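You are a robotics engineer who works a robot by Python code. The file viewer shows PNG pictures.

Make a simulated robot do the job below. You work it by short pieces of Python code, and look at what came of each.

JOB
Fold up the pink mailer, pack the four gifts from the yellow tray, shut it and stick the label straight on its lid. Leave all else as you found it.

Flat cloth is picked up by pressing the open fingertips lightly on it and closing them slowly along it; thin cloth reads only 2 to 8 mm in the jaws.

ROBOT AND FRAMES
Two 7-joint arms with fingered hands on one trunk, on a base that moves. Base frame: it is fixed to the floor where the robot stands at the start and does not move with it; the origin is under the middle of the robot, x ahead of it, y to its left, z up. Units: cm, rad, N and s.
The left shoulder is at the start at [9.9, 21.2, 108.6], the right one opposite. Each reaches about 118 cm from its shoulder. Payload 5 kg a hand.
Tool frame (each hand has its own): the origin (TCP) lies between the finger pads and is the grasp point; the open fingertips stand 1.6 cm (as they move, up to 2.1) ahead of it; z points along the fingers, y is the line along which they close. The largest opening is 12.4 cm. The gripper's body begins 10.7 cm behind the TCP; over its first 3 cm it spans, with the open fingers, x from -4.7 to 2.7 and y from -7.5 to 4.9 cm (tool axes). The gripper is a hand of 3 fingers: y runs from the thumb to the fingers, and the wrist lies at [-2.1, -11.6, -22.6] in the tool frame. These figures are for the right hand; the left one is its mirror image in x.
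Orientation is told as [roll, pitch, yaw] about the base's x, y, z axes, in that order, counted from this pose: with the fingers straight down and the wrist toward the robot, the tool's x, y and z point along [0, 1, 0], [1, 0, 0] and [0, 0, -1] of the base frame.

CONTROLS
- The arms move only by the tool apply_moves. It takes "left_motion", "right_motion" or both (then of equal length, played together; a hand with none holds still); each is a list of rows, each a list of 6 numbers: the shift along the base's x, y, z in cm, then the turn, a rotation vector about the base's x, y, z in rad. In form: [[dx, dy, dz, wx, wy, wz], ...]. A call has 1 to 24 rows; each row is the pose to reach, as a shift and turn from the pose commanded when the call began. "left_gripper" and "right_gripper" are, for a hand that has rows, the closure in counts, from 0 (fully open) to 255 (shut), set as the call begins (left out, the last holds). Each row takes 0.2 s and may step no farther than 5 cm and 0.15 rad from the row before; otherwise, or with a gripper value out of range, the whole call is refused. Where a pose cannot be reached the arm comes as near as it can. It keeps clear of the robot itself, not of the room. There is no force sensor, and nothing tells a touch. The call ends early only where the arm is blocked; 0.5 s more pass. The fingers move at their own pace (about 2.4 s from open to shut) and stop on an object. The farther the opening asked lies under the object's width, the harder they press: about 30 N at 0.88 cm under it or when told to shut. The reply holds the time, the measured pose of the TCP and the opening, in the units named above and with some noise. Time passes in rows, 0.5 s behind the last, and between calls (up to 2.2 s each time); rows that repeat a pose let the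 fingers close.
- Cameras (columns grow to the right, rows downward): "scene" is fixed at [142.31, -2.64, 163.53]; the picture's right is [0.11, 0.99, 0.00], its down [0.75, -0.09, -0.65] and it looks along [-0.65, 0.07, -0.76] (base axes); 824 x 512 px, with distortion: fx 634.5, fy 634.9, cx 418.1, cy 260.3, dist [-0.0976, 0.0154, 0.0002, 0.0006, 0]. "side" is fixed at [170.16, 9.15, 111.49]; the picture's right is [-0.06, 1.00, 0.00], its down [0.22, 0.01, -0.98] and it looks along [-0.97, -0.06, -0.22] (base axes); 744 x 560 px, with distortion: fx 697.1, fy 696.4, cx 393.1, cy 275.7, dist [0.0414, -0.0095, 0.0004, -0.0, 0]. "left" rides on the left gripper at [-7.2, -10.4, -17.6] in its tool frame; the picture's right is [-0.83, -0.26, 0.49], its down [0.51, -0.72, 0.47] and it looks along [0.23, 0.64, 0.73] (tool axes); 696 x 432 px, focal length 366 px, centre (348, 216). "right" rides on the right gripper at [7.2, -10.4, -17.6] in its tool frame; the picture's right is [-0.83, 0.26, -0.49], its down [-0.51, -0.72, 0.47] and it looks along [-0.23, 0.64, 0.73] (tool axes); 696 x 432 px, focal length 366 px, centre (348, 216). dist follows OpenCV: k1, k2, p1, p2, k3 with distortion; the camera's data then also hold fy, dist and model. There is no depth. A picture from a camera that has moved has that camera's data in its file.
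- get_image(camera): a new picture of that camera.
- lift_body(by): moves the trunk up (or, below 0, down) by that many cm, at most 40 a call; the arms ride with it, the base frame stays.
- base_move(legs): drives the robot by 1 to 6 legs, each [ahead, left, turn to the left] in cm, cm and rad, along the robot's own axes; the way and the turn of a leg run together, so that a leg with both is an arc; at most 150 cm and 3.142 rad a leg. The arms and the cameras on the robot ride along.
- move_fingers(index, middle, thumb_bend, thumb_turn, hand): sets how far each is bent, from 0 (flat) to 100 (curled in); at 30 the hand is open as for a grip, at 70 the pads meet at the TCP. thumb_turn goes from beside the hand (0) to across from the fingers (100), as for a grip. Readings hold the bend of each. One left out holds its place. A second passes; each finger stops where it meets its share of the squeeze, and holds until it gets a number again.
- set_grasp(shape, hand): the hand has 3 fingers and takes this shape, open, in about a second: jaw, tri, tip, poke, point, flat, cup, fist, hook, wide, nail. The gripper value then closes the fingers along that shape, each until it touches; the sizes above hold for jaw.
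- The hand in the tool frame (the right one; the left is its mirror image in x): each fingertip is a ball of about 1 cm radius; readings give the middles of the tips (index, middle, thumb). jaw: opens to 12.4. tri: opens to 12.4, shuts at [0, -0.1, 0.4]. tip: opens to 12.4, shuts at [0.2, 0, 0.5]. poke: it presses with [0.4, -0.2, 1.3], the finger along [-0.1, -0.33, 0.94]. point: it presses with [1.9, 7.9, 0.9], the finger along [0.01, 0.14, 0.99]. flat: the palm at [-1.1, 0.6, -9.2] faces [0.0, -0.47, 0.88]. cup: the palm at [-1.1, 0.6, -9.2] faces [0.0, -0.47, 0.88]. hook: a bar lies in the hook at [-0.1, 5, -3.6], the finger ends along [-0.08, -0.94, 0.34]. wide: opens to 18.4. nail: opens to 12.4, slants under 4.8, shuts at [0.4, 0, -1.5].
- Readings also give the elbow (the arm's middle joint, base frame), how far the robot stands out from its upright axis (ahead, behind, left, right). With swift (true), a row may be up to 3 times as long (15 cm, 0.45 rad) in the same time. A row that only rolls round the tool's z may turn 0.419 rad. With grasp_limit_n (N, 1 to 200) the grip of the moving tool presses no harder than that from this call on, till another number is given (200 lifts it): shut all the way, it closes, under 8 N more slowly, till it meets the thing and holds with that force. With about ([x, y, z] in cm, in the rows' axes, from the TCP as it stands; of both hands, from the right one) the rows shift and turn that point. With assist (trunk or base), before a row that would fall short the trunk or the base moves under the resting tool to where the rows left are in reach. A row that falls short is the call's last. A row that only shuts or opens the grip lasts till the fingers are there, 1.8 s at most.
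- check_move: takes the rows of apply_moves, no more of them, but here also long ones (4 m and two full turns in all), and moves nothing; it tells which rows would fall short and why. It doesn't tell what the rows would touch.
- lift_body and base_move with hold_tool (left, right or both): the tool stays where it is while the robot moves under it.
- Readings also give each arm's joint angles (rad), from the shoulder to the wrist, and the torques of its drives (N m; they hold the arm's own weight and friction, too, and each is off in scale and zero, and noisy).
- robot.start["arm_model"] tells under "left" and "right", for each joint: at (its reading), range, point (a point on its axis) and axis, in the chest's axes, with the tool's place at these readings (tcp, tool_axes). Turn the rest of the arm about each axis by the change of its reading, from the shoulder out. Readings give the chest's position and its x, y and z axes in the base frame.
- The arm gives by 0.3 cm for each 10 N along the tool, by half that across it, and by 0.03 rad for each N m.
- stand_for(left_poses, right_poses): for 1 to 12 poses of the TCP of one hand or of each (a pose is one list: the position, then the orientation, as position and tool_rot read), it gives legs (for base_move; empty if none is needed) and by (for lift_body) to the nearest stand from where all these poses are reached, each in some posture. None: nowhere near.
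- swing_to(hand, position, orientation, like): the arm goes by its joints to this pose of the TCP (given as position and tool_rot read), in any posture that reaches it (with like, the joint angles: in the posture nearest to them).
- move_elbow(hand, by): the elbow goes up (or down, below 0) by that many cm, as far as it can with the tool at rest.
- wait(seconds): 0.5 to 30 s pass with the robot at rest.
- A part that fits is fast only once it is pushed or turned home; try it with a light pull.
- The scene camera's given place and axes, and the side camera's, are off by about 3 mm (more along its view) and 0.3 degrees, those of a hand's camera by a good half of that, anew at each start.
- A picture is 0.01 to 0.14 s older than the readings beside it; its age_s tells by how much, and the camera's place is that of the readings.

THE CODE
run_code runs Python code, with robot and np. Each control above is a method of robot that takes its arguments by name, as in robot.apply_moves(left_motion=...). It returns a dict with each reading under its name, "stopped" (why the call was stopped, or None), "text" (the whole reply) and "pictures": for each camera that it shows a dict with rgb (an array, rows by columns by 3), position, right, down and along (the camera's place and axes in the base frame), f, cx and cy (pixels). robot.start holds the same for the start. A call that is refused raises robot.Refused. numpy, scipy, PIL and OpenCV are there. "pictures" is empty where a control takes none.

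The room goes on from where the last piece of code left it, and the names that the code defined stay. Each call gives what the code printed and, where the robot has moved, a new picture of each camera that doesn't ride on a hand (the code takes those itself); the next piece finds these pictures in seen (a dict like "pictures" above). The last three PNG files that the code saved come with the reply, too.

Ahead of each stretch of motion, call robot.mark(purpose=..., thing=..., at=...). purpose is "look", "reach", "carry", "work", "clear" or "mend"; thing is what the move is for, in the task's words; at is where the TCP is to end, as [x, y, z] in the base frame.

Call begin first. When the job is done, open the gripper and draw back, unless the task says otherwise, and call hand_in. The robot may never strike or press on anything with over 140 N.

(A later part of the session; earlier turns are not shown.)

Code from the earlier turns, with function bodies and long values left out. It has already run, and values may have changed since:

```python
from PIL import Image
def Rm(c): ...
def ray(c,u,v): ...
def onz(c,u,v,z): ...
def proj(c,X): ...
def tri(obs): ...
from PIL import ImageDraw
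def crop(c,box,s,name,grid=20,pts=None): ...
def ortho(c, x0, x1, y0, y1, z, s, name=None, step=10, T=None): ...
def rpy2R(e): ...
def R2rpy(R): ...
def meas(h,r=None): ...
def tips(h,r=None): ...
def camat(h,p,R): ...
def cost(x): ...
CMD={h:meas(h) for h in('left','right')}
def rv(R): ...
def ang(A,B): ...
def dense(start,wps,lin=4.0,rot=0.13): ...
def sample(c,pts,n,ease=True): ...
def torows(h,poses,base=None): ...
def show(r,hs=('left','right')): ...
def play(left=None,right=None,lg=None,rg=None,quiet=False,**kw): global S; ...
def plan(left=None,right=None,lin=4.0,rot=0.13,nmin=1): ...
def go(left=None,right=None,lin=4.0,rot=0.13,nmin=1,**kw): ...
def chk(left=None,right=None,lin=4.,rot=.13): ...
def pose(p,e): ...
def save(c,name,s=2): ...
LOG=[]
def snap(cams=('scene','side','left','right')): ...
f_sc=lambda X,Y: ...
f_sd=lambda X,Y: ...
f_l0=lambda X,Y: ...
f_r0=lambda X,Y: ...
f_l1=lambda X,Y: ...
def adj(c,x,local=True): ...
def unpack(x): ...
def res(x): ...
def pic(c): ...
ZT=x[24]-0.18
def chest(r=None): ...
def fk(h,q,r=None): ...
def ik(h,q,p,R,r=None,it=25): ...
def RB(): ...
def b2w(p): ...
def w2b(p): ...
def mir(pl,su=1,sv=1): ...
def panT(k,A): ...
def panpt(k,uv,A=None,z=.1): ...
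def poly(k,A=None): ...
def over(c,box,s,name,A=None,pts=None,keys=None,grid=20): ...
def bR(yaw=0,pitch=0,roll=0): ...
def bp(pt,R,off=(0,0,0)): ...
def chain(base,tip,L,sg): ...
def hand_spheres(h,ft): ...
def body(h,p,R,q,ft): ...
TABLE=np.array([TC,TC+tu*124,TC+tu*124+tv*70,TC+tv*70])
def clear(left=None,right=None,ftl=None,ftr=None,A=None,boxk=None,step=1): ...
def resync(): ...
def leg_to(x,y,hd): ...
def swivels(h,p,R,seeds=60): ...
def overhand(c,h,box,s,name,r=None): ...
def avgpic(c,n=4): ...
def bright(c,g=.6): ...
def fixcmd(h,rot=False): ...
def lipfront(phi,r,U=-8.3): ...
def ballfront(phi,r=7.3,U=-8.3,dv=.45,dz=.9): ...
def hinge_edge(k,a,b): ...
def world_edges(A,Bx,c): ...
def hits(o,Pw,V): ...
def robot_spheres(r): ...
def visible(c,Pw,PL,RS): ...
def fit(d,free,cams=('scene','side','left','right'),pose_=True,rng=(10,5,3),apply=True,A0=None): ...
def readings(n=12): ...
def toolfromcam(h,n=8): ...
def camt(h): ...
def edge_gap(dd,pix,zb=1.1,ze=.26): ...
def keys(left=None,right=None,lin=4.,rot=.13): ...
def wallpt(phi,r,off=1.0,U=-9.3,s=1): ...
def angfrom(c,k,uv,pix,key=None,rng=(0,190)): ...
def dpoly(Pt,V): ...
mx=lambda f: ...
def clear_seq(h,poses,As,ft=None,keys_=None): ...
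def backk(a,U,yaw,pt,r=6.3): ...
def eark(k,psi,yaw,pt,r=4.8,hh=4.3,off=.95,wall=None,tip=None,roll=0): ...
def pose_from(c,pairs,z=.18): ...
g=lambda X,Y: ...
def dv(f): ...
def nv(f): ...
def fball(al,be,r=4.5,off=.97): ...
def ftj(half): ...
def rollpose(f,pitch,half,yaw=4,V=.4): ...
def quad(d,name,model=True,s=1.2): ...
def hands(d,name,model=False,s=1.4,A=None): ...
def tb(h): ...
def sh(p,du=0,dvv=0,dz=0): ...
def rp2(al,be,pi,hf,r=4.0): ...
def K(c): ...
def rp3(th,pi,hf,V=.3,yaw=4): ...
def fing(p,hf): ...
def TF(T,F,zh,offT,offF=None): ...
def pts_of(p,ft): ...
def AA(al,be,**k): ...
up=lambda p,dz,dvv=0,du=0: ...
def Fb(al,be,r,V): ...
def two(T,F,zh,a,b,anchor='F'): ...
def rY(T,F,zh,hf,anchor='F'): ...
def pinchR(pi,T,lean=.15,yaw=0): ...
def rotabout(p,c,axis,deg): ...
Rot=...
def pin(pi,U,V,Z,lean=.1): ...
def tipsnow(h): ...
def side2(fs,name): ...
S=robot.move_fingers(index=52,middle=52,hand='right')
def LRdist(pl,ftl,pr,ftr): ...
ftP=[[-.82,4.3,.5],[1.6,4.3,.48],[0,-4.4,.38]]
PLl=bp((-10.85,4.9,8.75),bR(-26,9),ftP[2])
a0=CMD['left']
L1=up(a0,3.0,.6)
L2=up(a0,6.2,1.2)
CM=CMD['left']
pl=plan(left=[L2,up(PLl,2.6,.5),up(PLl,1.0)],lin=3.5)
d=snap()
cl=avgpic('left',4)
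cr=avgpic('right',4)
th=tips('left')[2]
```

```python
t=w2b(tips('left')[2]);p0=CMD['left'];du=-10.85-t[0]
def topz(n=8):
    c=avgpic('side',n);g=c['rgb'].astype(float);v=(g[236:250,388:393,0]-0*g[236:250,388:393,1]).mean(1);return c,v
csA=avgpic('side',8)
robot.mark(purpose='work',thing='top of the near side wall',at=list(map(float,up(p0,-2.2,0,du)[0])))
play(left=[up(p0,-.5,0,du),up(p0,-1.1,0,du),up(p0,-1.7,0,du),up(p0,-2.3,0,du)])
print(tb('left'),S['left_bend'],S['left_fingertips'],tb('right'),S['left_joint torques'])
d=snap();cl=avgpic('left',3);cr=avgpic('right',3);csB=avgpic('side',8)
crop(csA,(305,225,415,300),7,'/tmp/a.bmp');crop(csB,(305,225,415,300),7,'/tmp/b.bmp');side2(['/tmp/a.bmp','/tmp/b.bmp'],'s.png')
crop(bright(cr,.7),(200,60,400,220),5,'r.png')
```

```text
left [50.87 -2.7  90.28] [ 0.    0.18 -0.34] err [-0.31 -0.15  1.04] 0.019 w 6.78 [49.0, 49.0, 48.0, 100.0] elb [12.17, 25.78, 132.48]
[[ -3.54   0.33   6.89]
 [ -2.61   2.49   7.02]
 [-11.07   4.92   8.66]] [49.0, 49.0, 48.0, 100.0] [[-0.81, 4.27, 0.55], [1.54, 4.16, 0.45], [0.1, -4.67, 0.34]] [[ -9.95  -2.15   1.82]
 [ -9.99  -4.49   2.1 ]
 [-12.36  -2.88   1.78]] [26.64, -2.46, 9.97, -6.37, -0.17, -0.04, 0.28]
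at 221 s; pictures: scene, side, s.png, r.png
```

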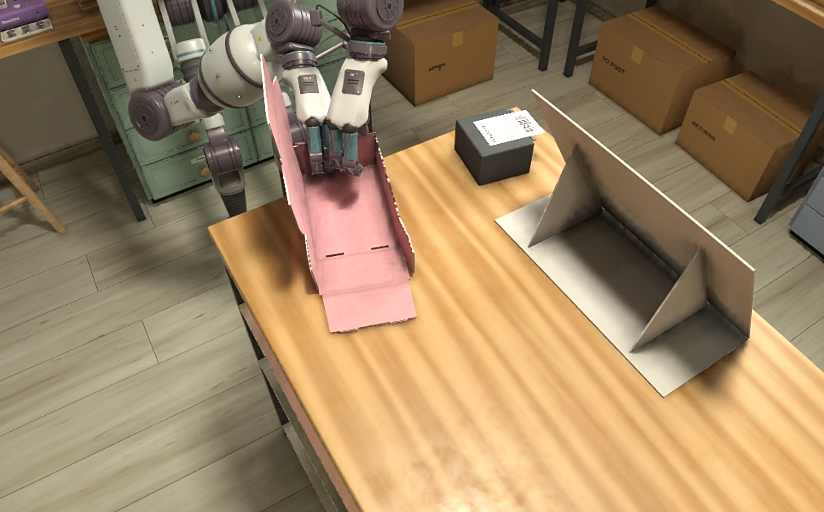

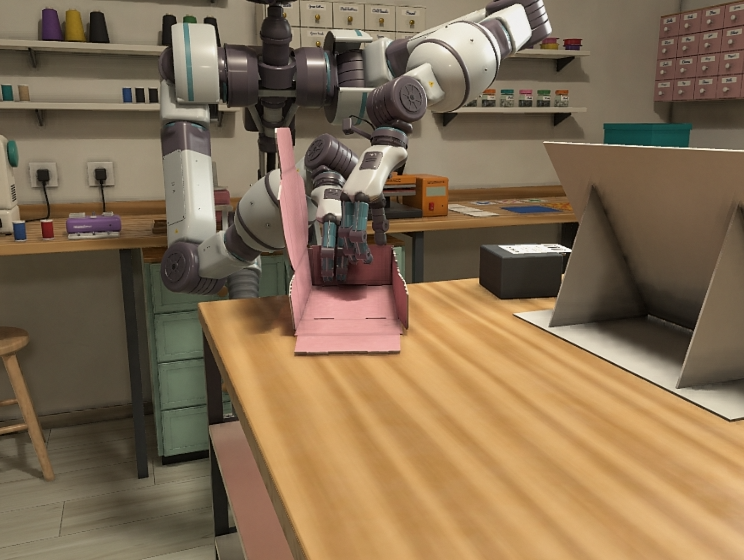

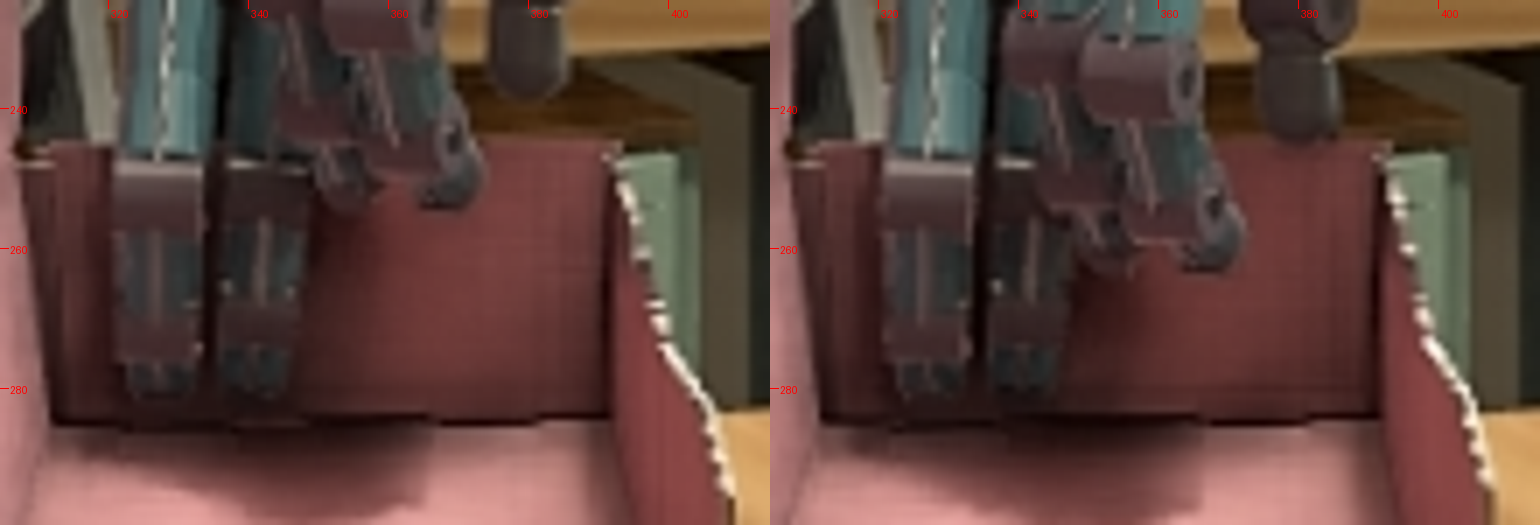

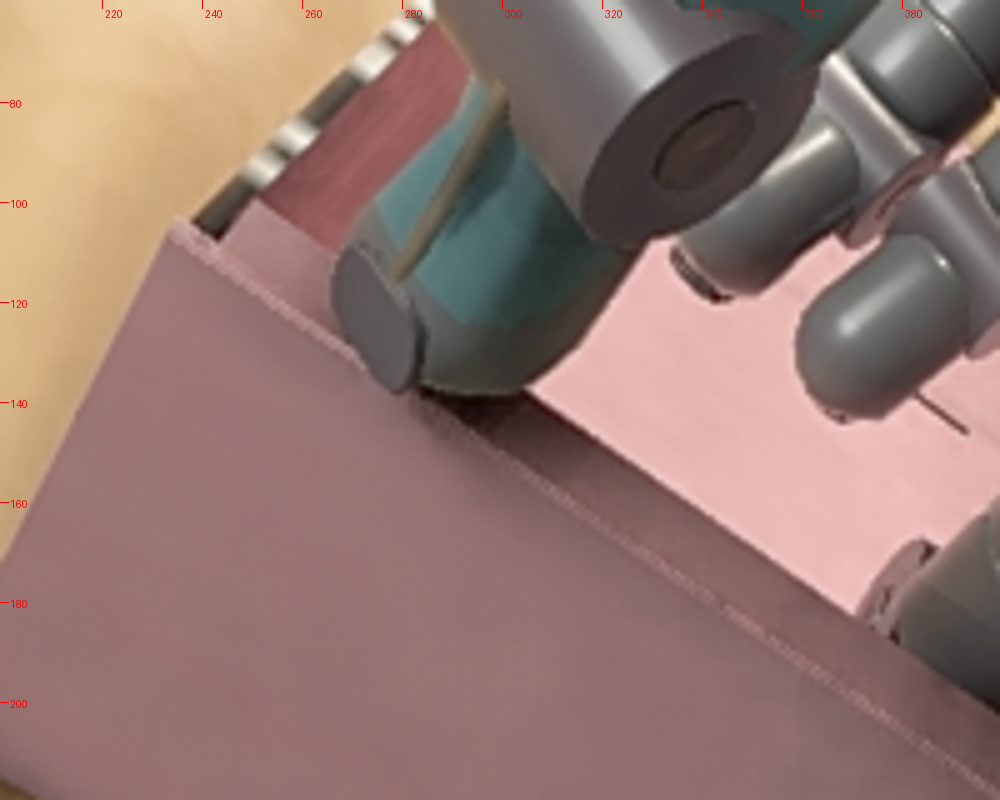

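```python
cr=avgpic('right',8);cs=avgpic('side',12)
crop(bright(cr,.7),(225,88,275,128),20,'r.png',grid=5)
crop(bright(cs,.5),(310,270,400,296),16,'s.png',grid=5)
def onplane(c,px,n,d0):
    """pixel onto box-frame plane n.x=d0"""
    a=w2b(np.array(c['position']));b=w2b(onz(c,*px,c['position'][2]-5));b=b-a
    n=np.array(n,float);return a+b*(d0-a@n)/(b@n)
for px in[(235,103.5),(233,106),(243,108),(251,99.5)]: print(px,onplane(cr,px,(0,1,0),7.1).round(2),onplane(cr,px,(0,1,0),7.55).round(2))
```

```text
(235, 103.5) [-13.49   7.1    8.79] [-10.81   7.55   7.08]
(233, 106) [-13.63   7.1    8.73] [-10.98   7.55   7.02]
(243, 108) [-11.18   7.1    7.36] [-8.01  7.55  5.35]
(251, 99.5) [-10.2    7.1    7.38] [-6.83  7.55  5.38]
at 221 s; pictures: r.png, s.png
```

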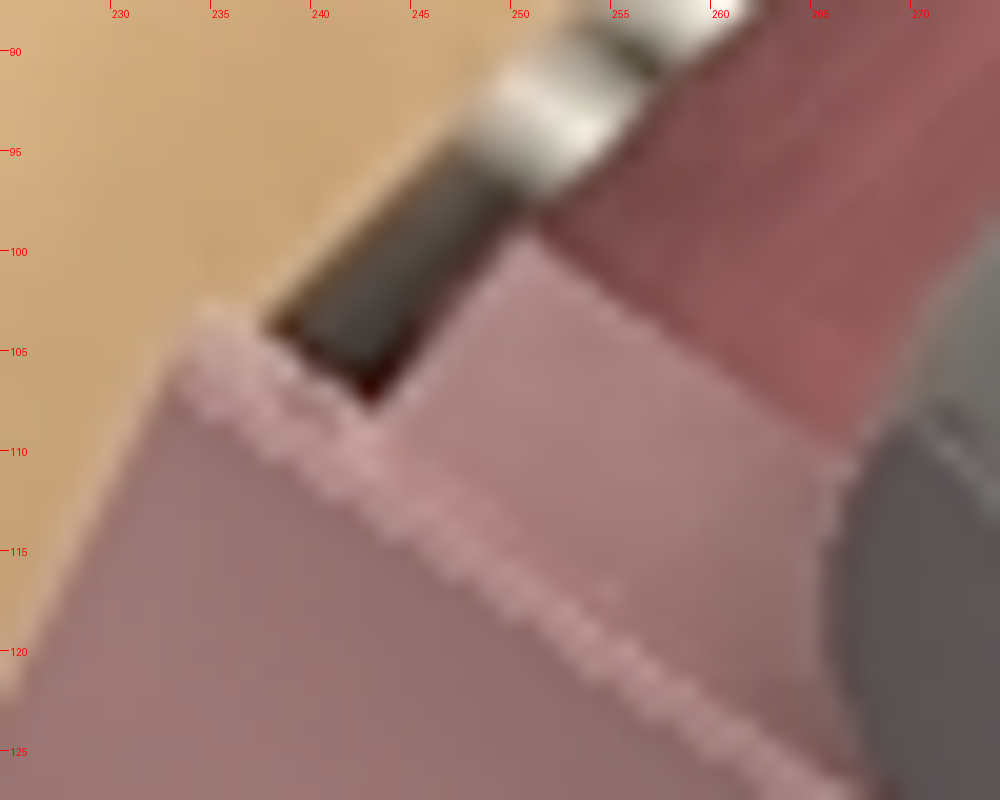

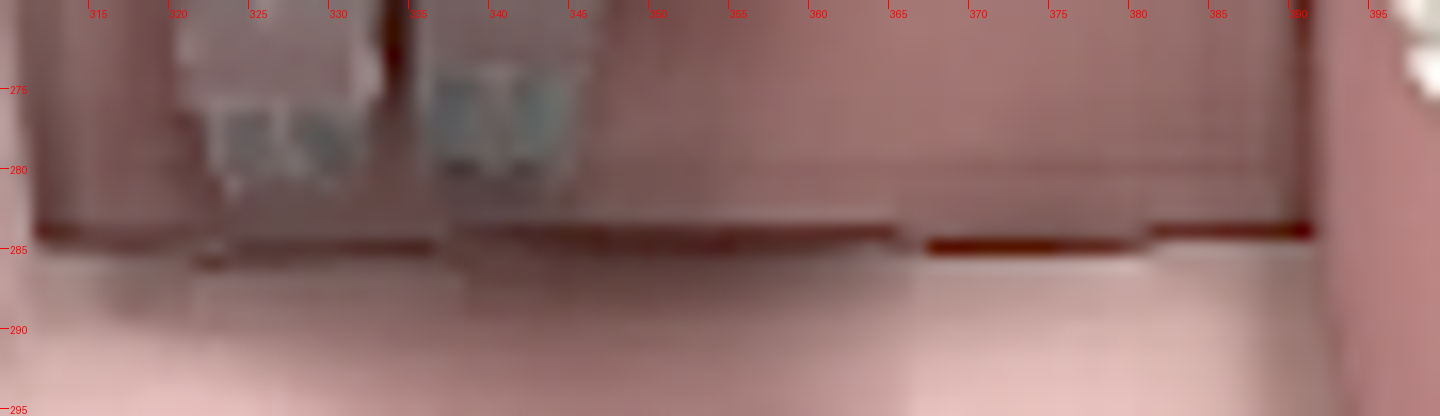

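```python
play(right=[CMD['right']],grasp_limit_n=16)
print(tb('right'),S['right_bend'])
p0=CMD['left']
play(left=[up(p0,-.3,0,.1),up(p0,-.6,0,.15)])
print(tb('left'),S['left_fingertips'],tb('right'),S['left_joint torques'])
d=snap();cr=avgpic('right',4);cs=avgpic('side',12)
crop(bright(cs,.5),(305,235,405,296),14,'s.png',grid=5);crop(bright(cr,.7),(200,60,400,220),5,'r.png')
```

```text
right [45.8  -9.11 83.95] [-0.04 -0.19  0.11] err [-0.12  0.09  0.04] 0.003 w 1.58 [59.0, 59.0, 71.0, 100.0] elb [17.26, -45.64, 78.32]
[[ -9.88  -2.24   1.97]
 [-10.    -4.49   2.14]
 [-12.37  -2.88   1.83]] [59.0, 59.0, 71.0, 100.0]
left [50.93 -2.67 90.1 ] [ 0.01  0.19 -0.34] err [-0.4  -0.13  1.46] 0.033 w 6.79 [49.0, 49.0, 47.0, 100.0] elb [12.18, 25.51, 132.52]
[[ -3.5    0.37   6.65]
 [ -2.57   2.52   6.79]
 [-11.03   5.04   8.4 ]] [[-0.81, 4.27, 0.55], [1.54, 4.16, 0.45], [0.17, -4.71, 0.5]] [[ -9.91  -2.24   1.85]
 [ -9.92  -4.54   2.15]
 [-12.47  -2.98   1.86]] [22.02, -3.87, 7.55, -5.39, -0.18, 0.35, 0.31]
at 223 s; pictures: scene, side, s.png, r.png
```

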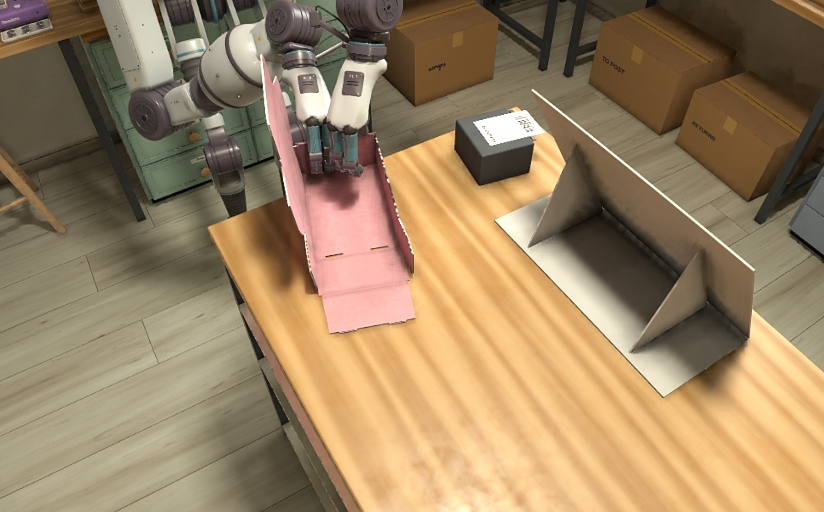

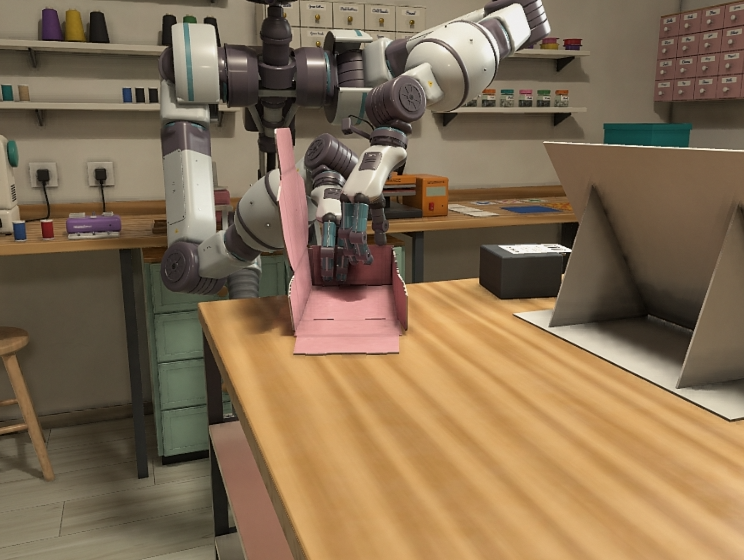

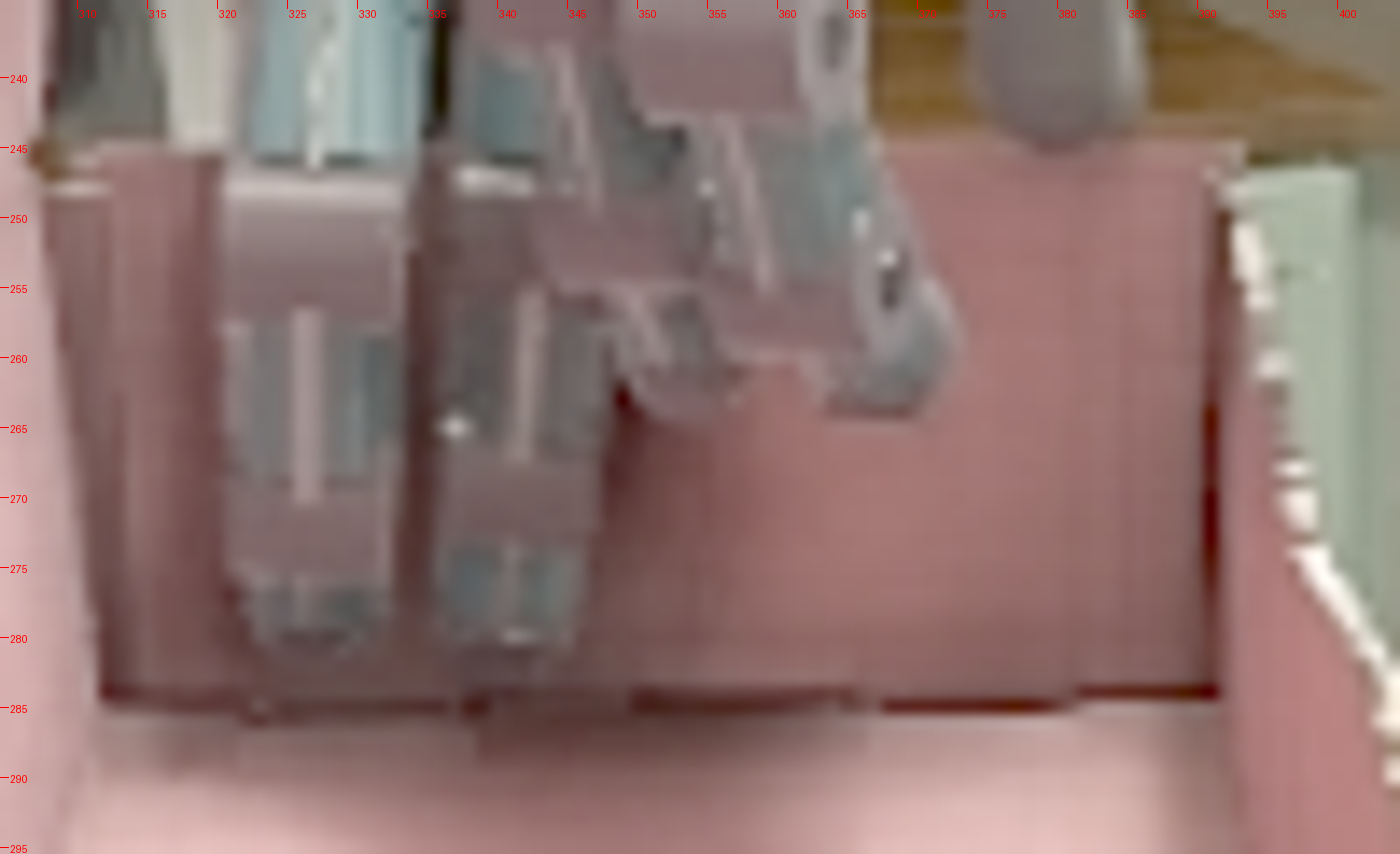

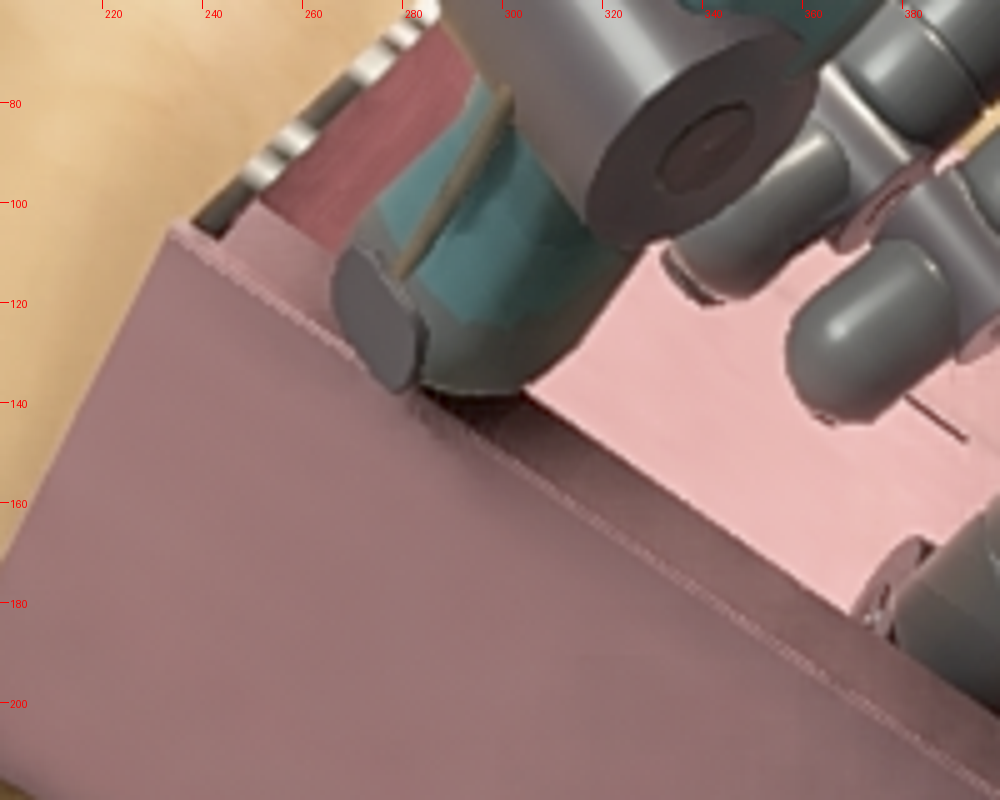

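```python
S=robot.move_fingers(index=54,middle=54,hand='right')
print(tb('right'),S['right_bend'],S['right_fingertips'],tb('left'))
d=snap();cr=avgpic('right',4);cs=avgpic('side',12)
crop(bright(cs,.5),(305,235,405,296),14,'s.png',grid=5);crop(bright(cr,.7),(200,60,400,220),5,'r.png');crop(avgpic('scene',4),(290,120,400,200),10,'c.png')
```

```text
[[ -9.17  -1.99   2.01]
 [ -9.23  -4.4    2.36]
 [-12.45  -2.88   1.76]] [54.0, 54.0, 73.0, 100.0] [[0.94, 3.48, 0.55], [-1.48, 3.5, 0.29], [0.03, 0.22, 0.18]] [[ -3.55   0.54   6.72]
 [ -2.62   2.7    6.86]
 [-10.91   4.93   8.63]]
at 225 s; pictures: scene, side, s.png, r.png, c.png
```

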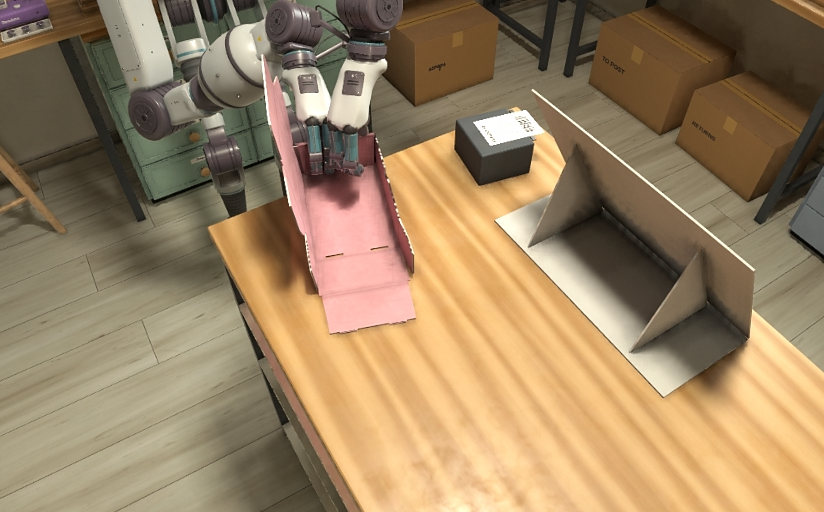

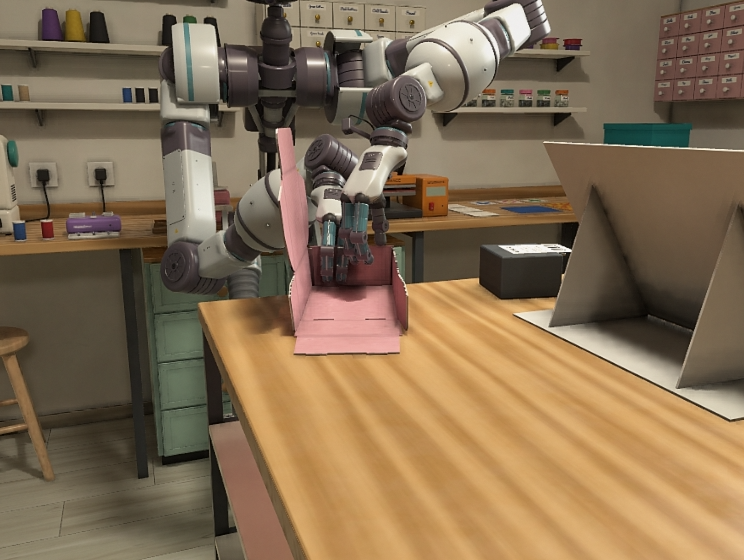

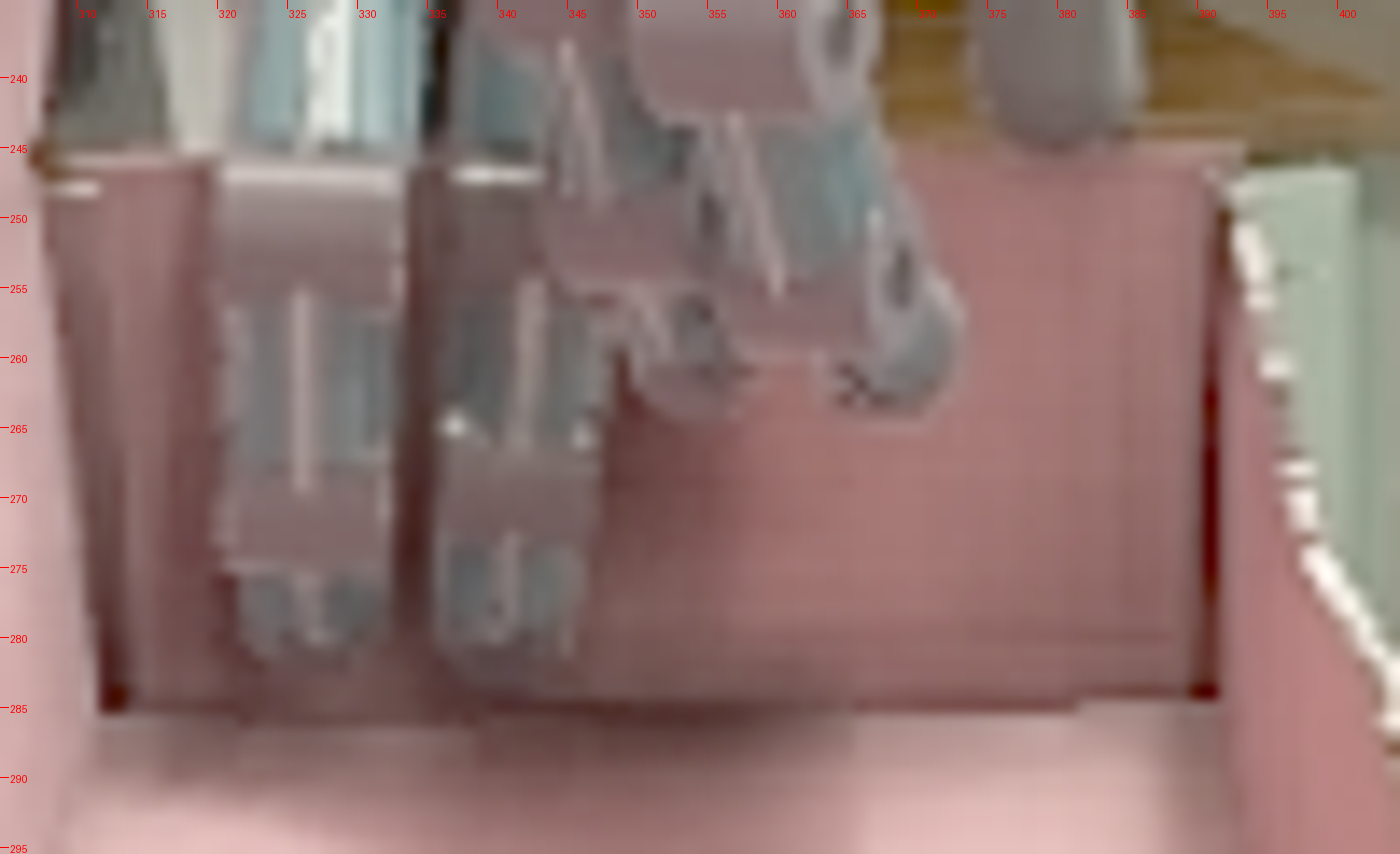

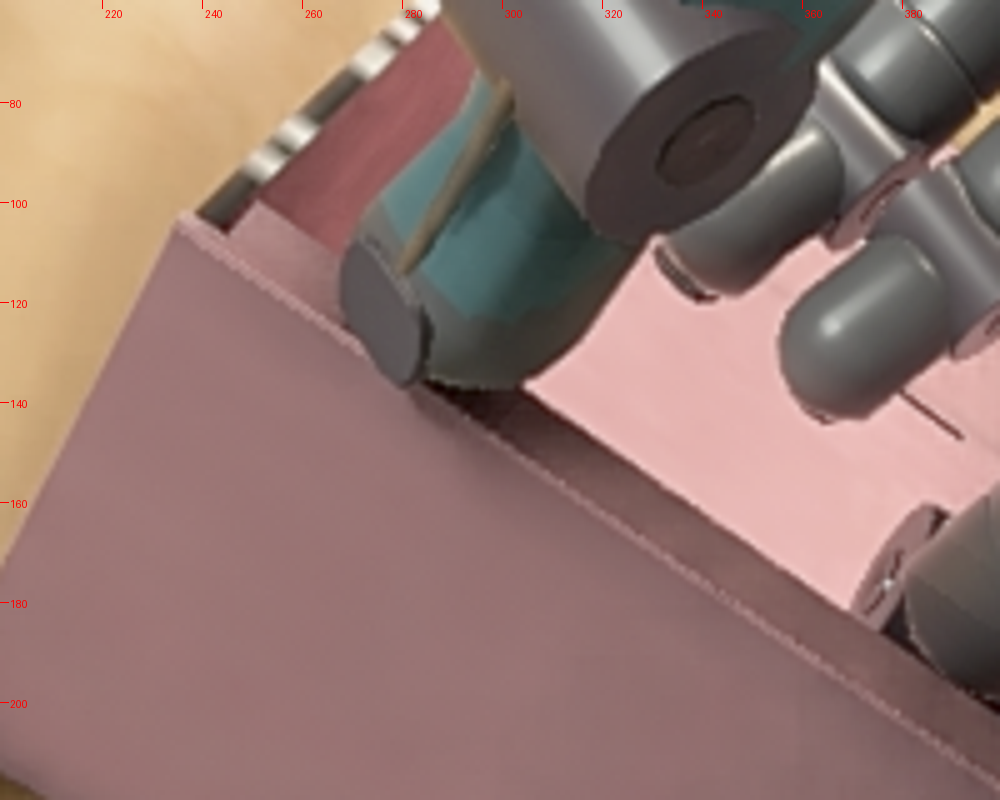

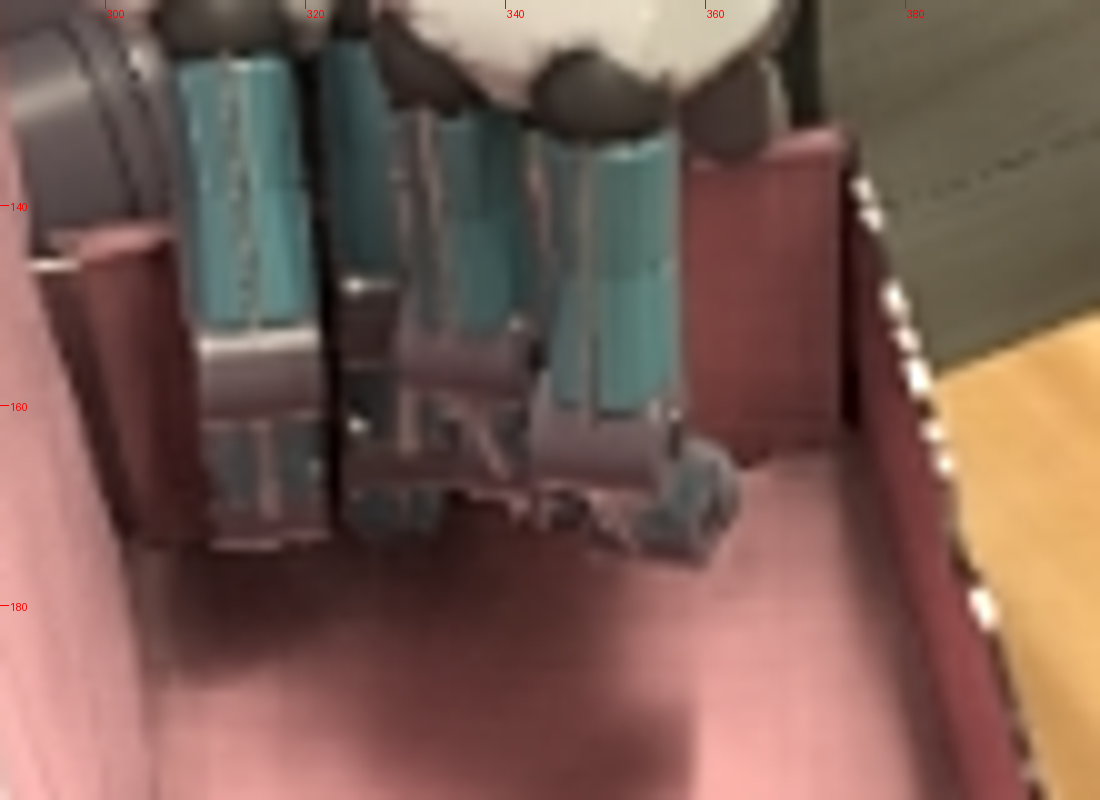

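```python
def tab(p): 
    a=np.radians(24.7);v=np.array(p[:2])-[60.7,-30.4];return np.array([v[0]*np.cos(a)+v[1]*np.sin(a),-v[0]*np.sin(a)+v[1]*np.cos(a)])
def untab(al,ac,z=None):
    a=np.radians(24.7);p=np.array([60.7+al*np.cos(a)-ac*np.sin(a),-30.4+al*np.sin(a)+ac*np.cos(a)]);return p if z is None else np.r_[p,z]
print(len(LOG),[tab(p).round(1) for p in TABLE])
# which logged pictures see the floor right of the table
Q=np.array([untab(a,c,0) for a in(0,30,60,90,120) for c in(-30,-60,-90,-120,-150)])
sc=[]
for i,L in enumerate(LOG):
    for cn in('left','right'):
        if cn not in L: continue
        c=L[cn];Y=(Q-c['position'])@Rm(c).T;uv=proj(c,Q);ok=(Y[:,2]>0)&(uv[:,0]>0)&(uv[:,0]<696)&(uv[:,1]>0)&(uv[:,1]<432)
        hand=(uv[:,1]>110)&((uv[:,0]<330) if cn=='left' else (uv[:,0]>366))
        sc.append((int((ok&~hand).sum()),i,cn))
sc.sort(reverse=True);print(sc[:25])
```

```text
67 [array([-1. ,  0.5]), array([123. ,   0.5]), array([123. ,  70.5]), array([-1. , 70.5])]
[(25, 22, 'left'), (24, 24, 'left'), (24, 21, 'left'), (24, 10, 'left'), (24, 9, 'left'), (23, 23, 'left'), (23, 13, 'left'), (23, 12, 'left'), (23, 11, 'left'), (23, 3, 'left'), (20, 20, 'left'), (20, 19, 'left'), (20, 17, 'left'), (20, 5, 'left'), (20, 4, 'left'), (19, 8, 'left'), (17, 18, 'left'), (16, 26, 'left'), (16, 7, 'left'), (16, 6, 'left'), (15, 27, 'left'), (14, 25, 'left'), (12, 63, 'left'), (12, 60, 'left'), (12, 59, 'left')]
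at 225 s; pictures: none, as the robot has not moved
```

```python
def floorgrid(c,name,s=2,als=range(-90,181,30),acs=range(-180,1,30)):
    save(c,name,s);im=Image.open(name).convert('RGB');dr=ImageDraw.Draw(im)
    for a in als:
        for k in acs:
            P_=untab(a,k,0);Y=Rm(c)@(P_-c['position'])
            if Y[2]<=0 or np.hypot(Y[0],Y[1])>1.3*Y[2]: continue
            u,v=(proj(c,P_)[0]+.5)*s;dr.ellipse([u-3,v-3,u+3,v+3],fill=(0,255,255));dr.text((u+4,v-4),'%d,%d'%(a,k),fill=(0,255,255))
    im.save(name)
floorgrid(LOG[22]['left'],'a.png');floorgrid(LOG[3]['left'],'b.png');floorgrid(d['scene'],'c.png',1.7)
```

```text
at 225 s; pictures: a.png, b.png, c.png
```

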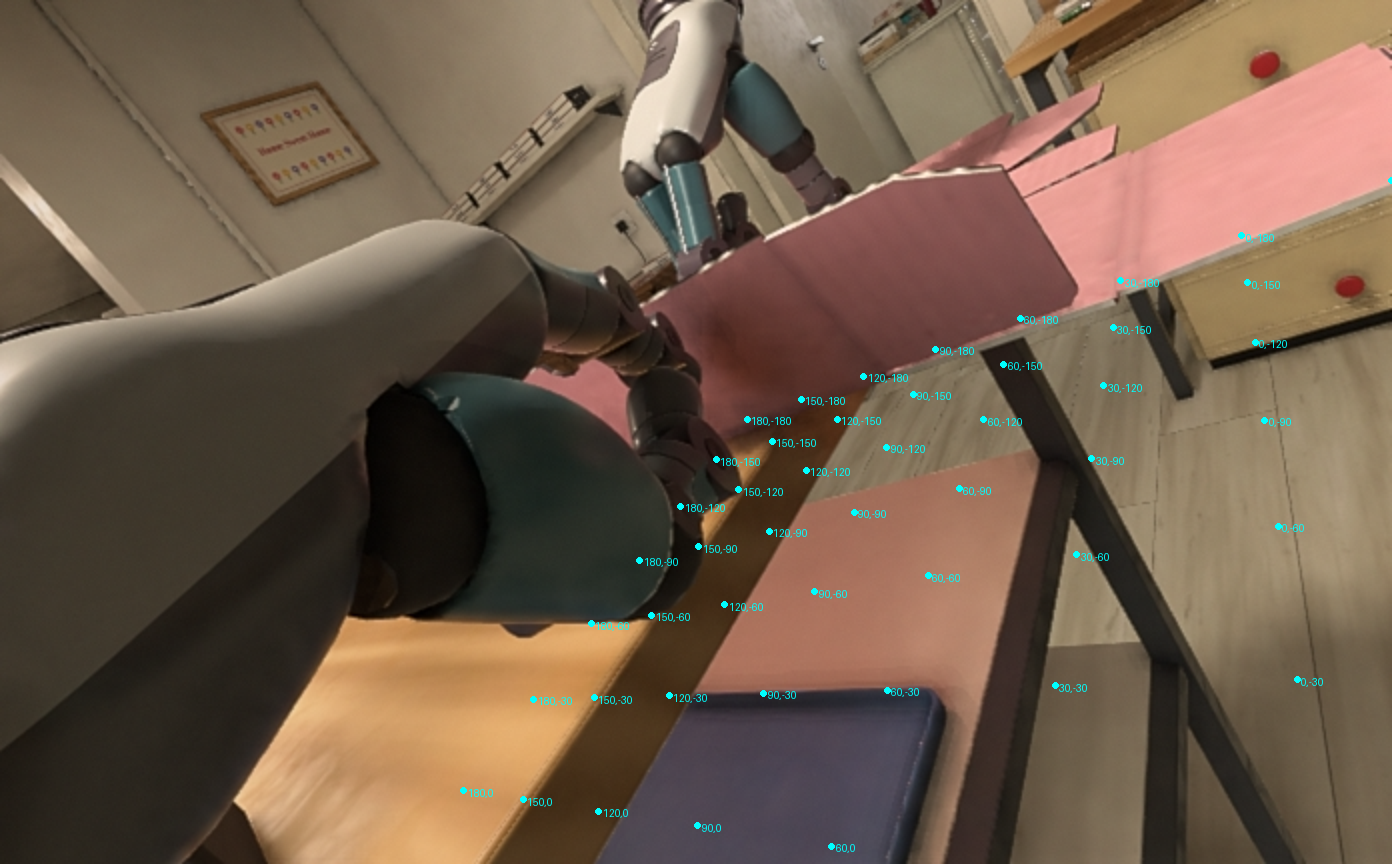

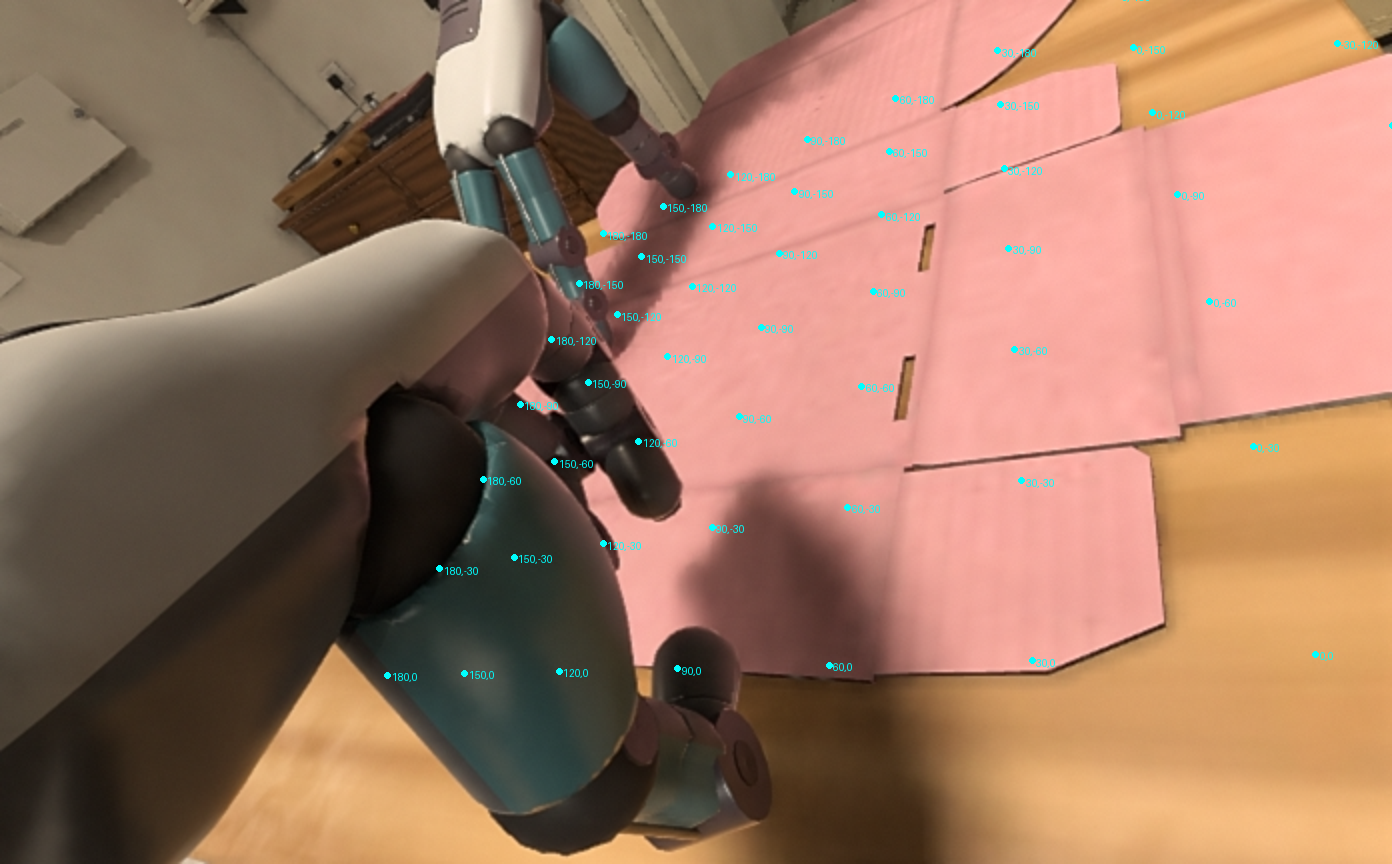

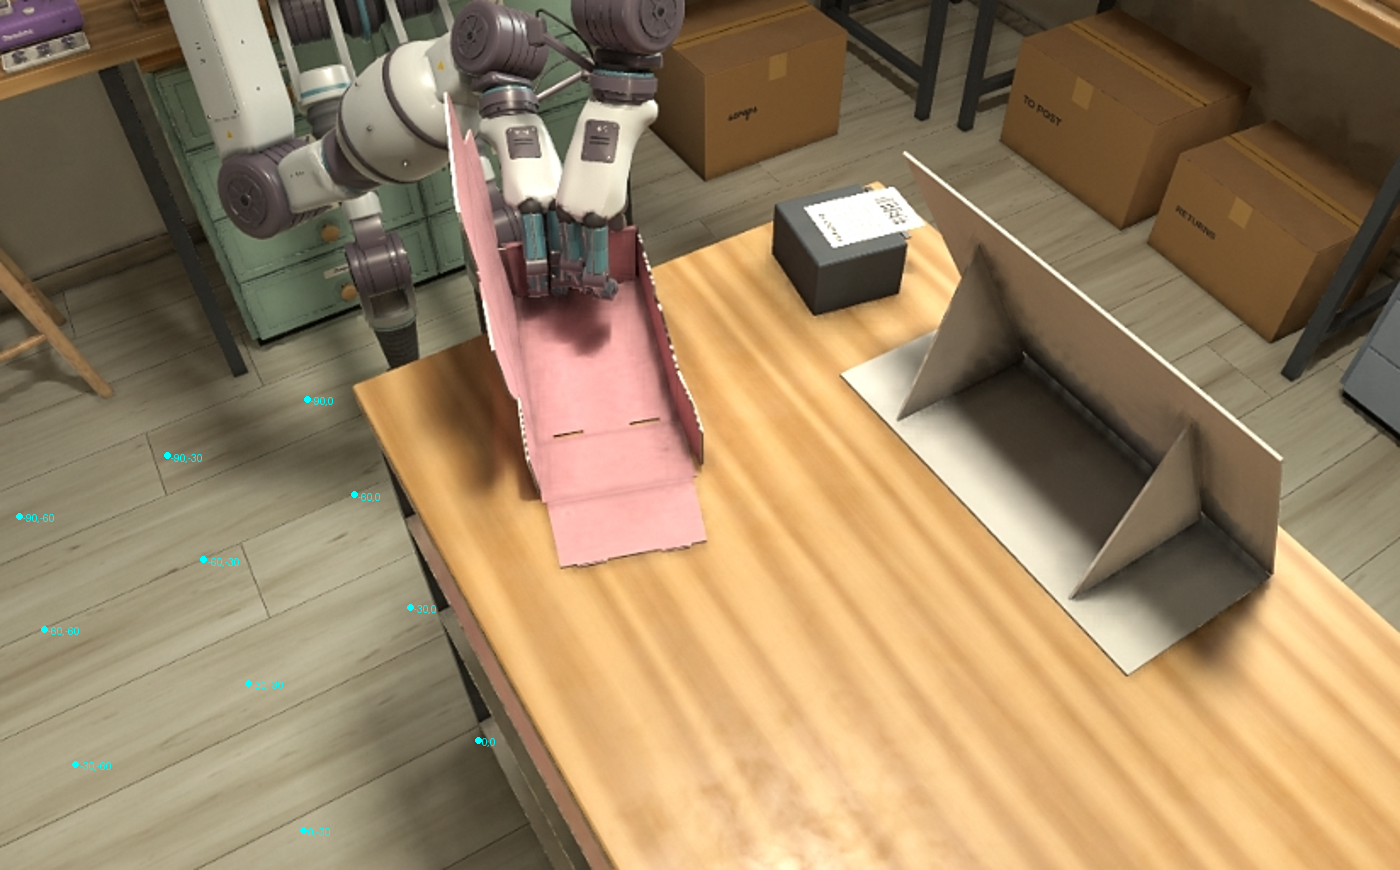

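```python
def rob(p,rpy=(0,0,0)):
    """pose given in the robot's own frame (deg)"""
    x,y,h=S['robot x, y, heading'];Rz=Rot.from_euler('z',h).as_matrix()
    return (np.array([x,y,0])+Rz@np.array(p,float),Rz@rpy2R(np.radians(rpy)))
p0=CMD['left'];LP=rob((50,27,103),(0,-10,-25))
W=[up(p0,3.5,.3),up(p0,8,4,-1),LP]
clear(**plan(left=W),boxk=['front','lid','brN','dustN']);chk(left=W);print(LP[0],p0[0])
robot.mark(purpose='clear',thing='top of the near side wall',at=list(map(float,LP[0])))
go(left=W)
d=snap();cr=avgpic('right',4);cs=avgpic('side',12)
crop(bright(cs,.5),(305,235,405,296),14,'s.png',grid=5);crop(avgpic('scene',4),(290,120,400,200),10,'c.png');hands(d,'h.png')
```

```text
left ik miss row 10
left q [ 2.71  1.63 -2.16  2.51  1.14 -0.93  0.64] elbow [-31.43  33.68 120.58]
{'l:front': (2.8, 'thumb', 0), 'l:lid': (7.6, 'index', 0), 'l:brN': (2.1, 'thumb', 0), 'L-R': (4.2, 'index', 'index', 0)}
10 rows: left hand would fall short: row 10 (row 10: joint 4 at its end (1 is at the shoulder); short by 3.9 cm and 0.052 rad; the last pose is in reach with the trunk moved by 10.0 cm; with assist the robot looks for a place from which the rows are in reach)
left fingertips at the last pose, as now bent (base frame): [[25.9, 7.0, 103.3], [26.0, 9.4, 103.3], [17.3, 8.6, 102.0]]
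[ 21.94   8.06 103.  ] [51.33 -2.54 88.64]
left [ 25.37   7.52 102.17] [ 0.   -0.14 -0.13] err [ 3.43 -0.54 -0.83] 0.053 w 6.42 [49.0, 49.0, 50.0, 100.0] elb [-26.63, 35.09, 123.67]
at 227 s; pictures: scene, side, s.png, c.png, h.png
```

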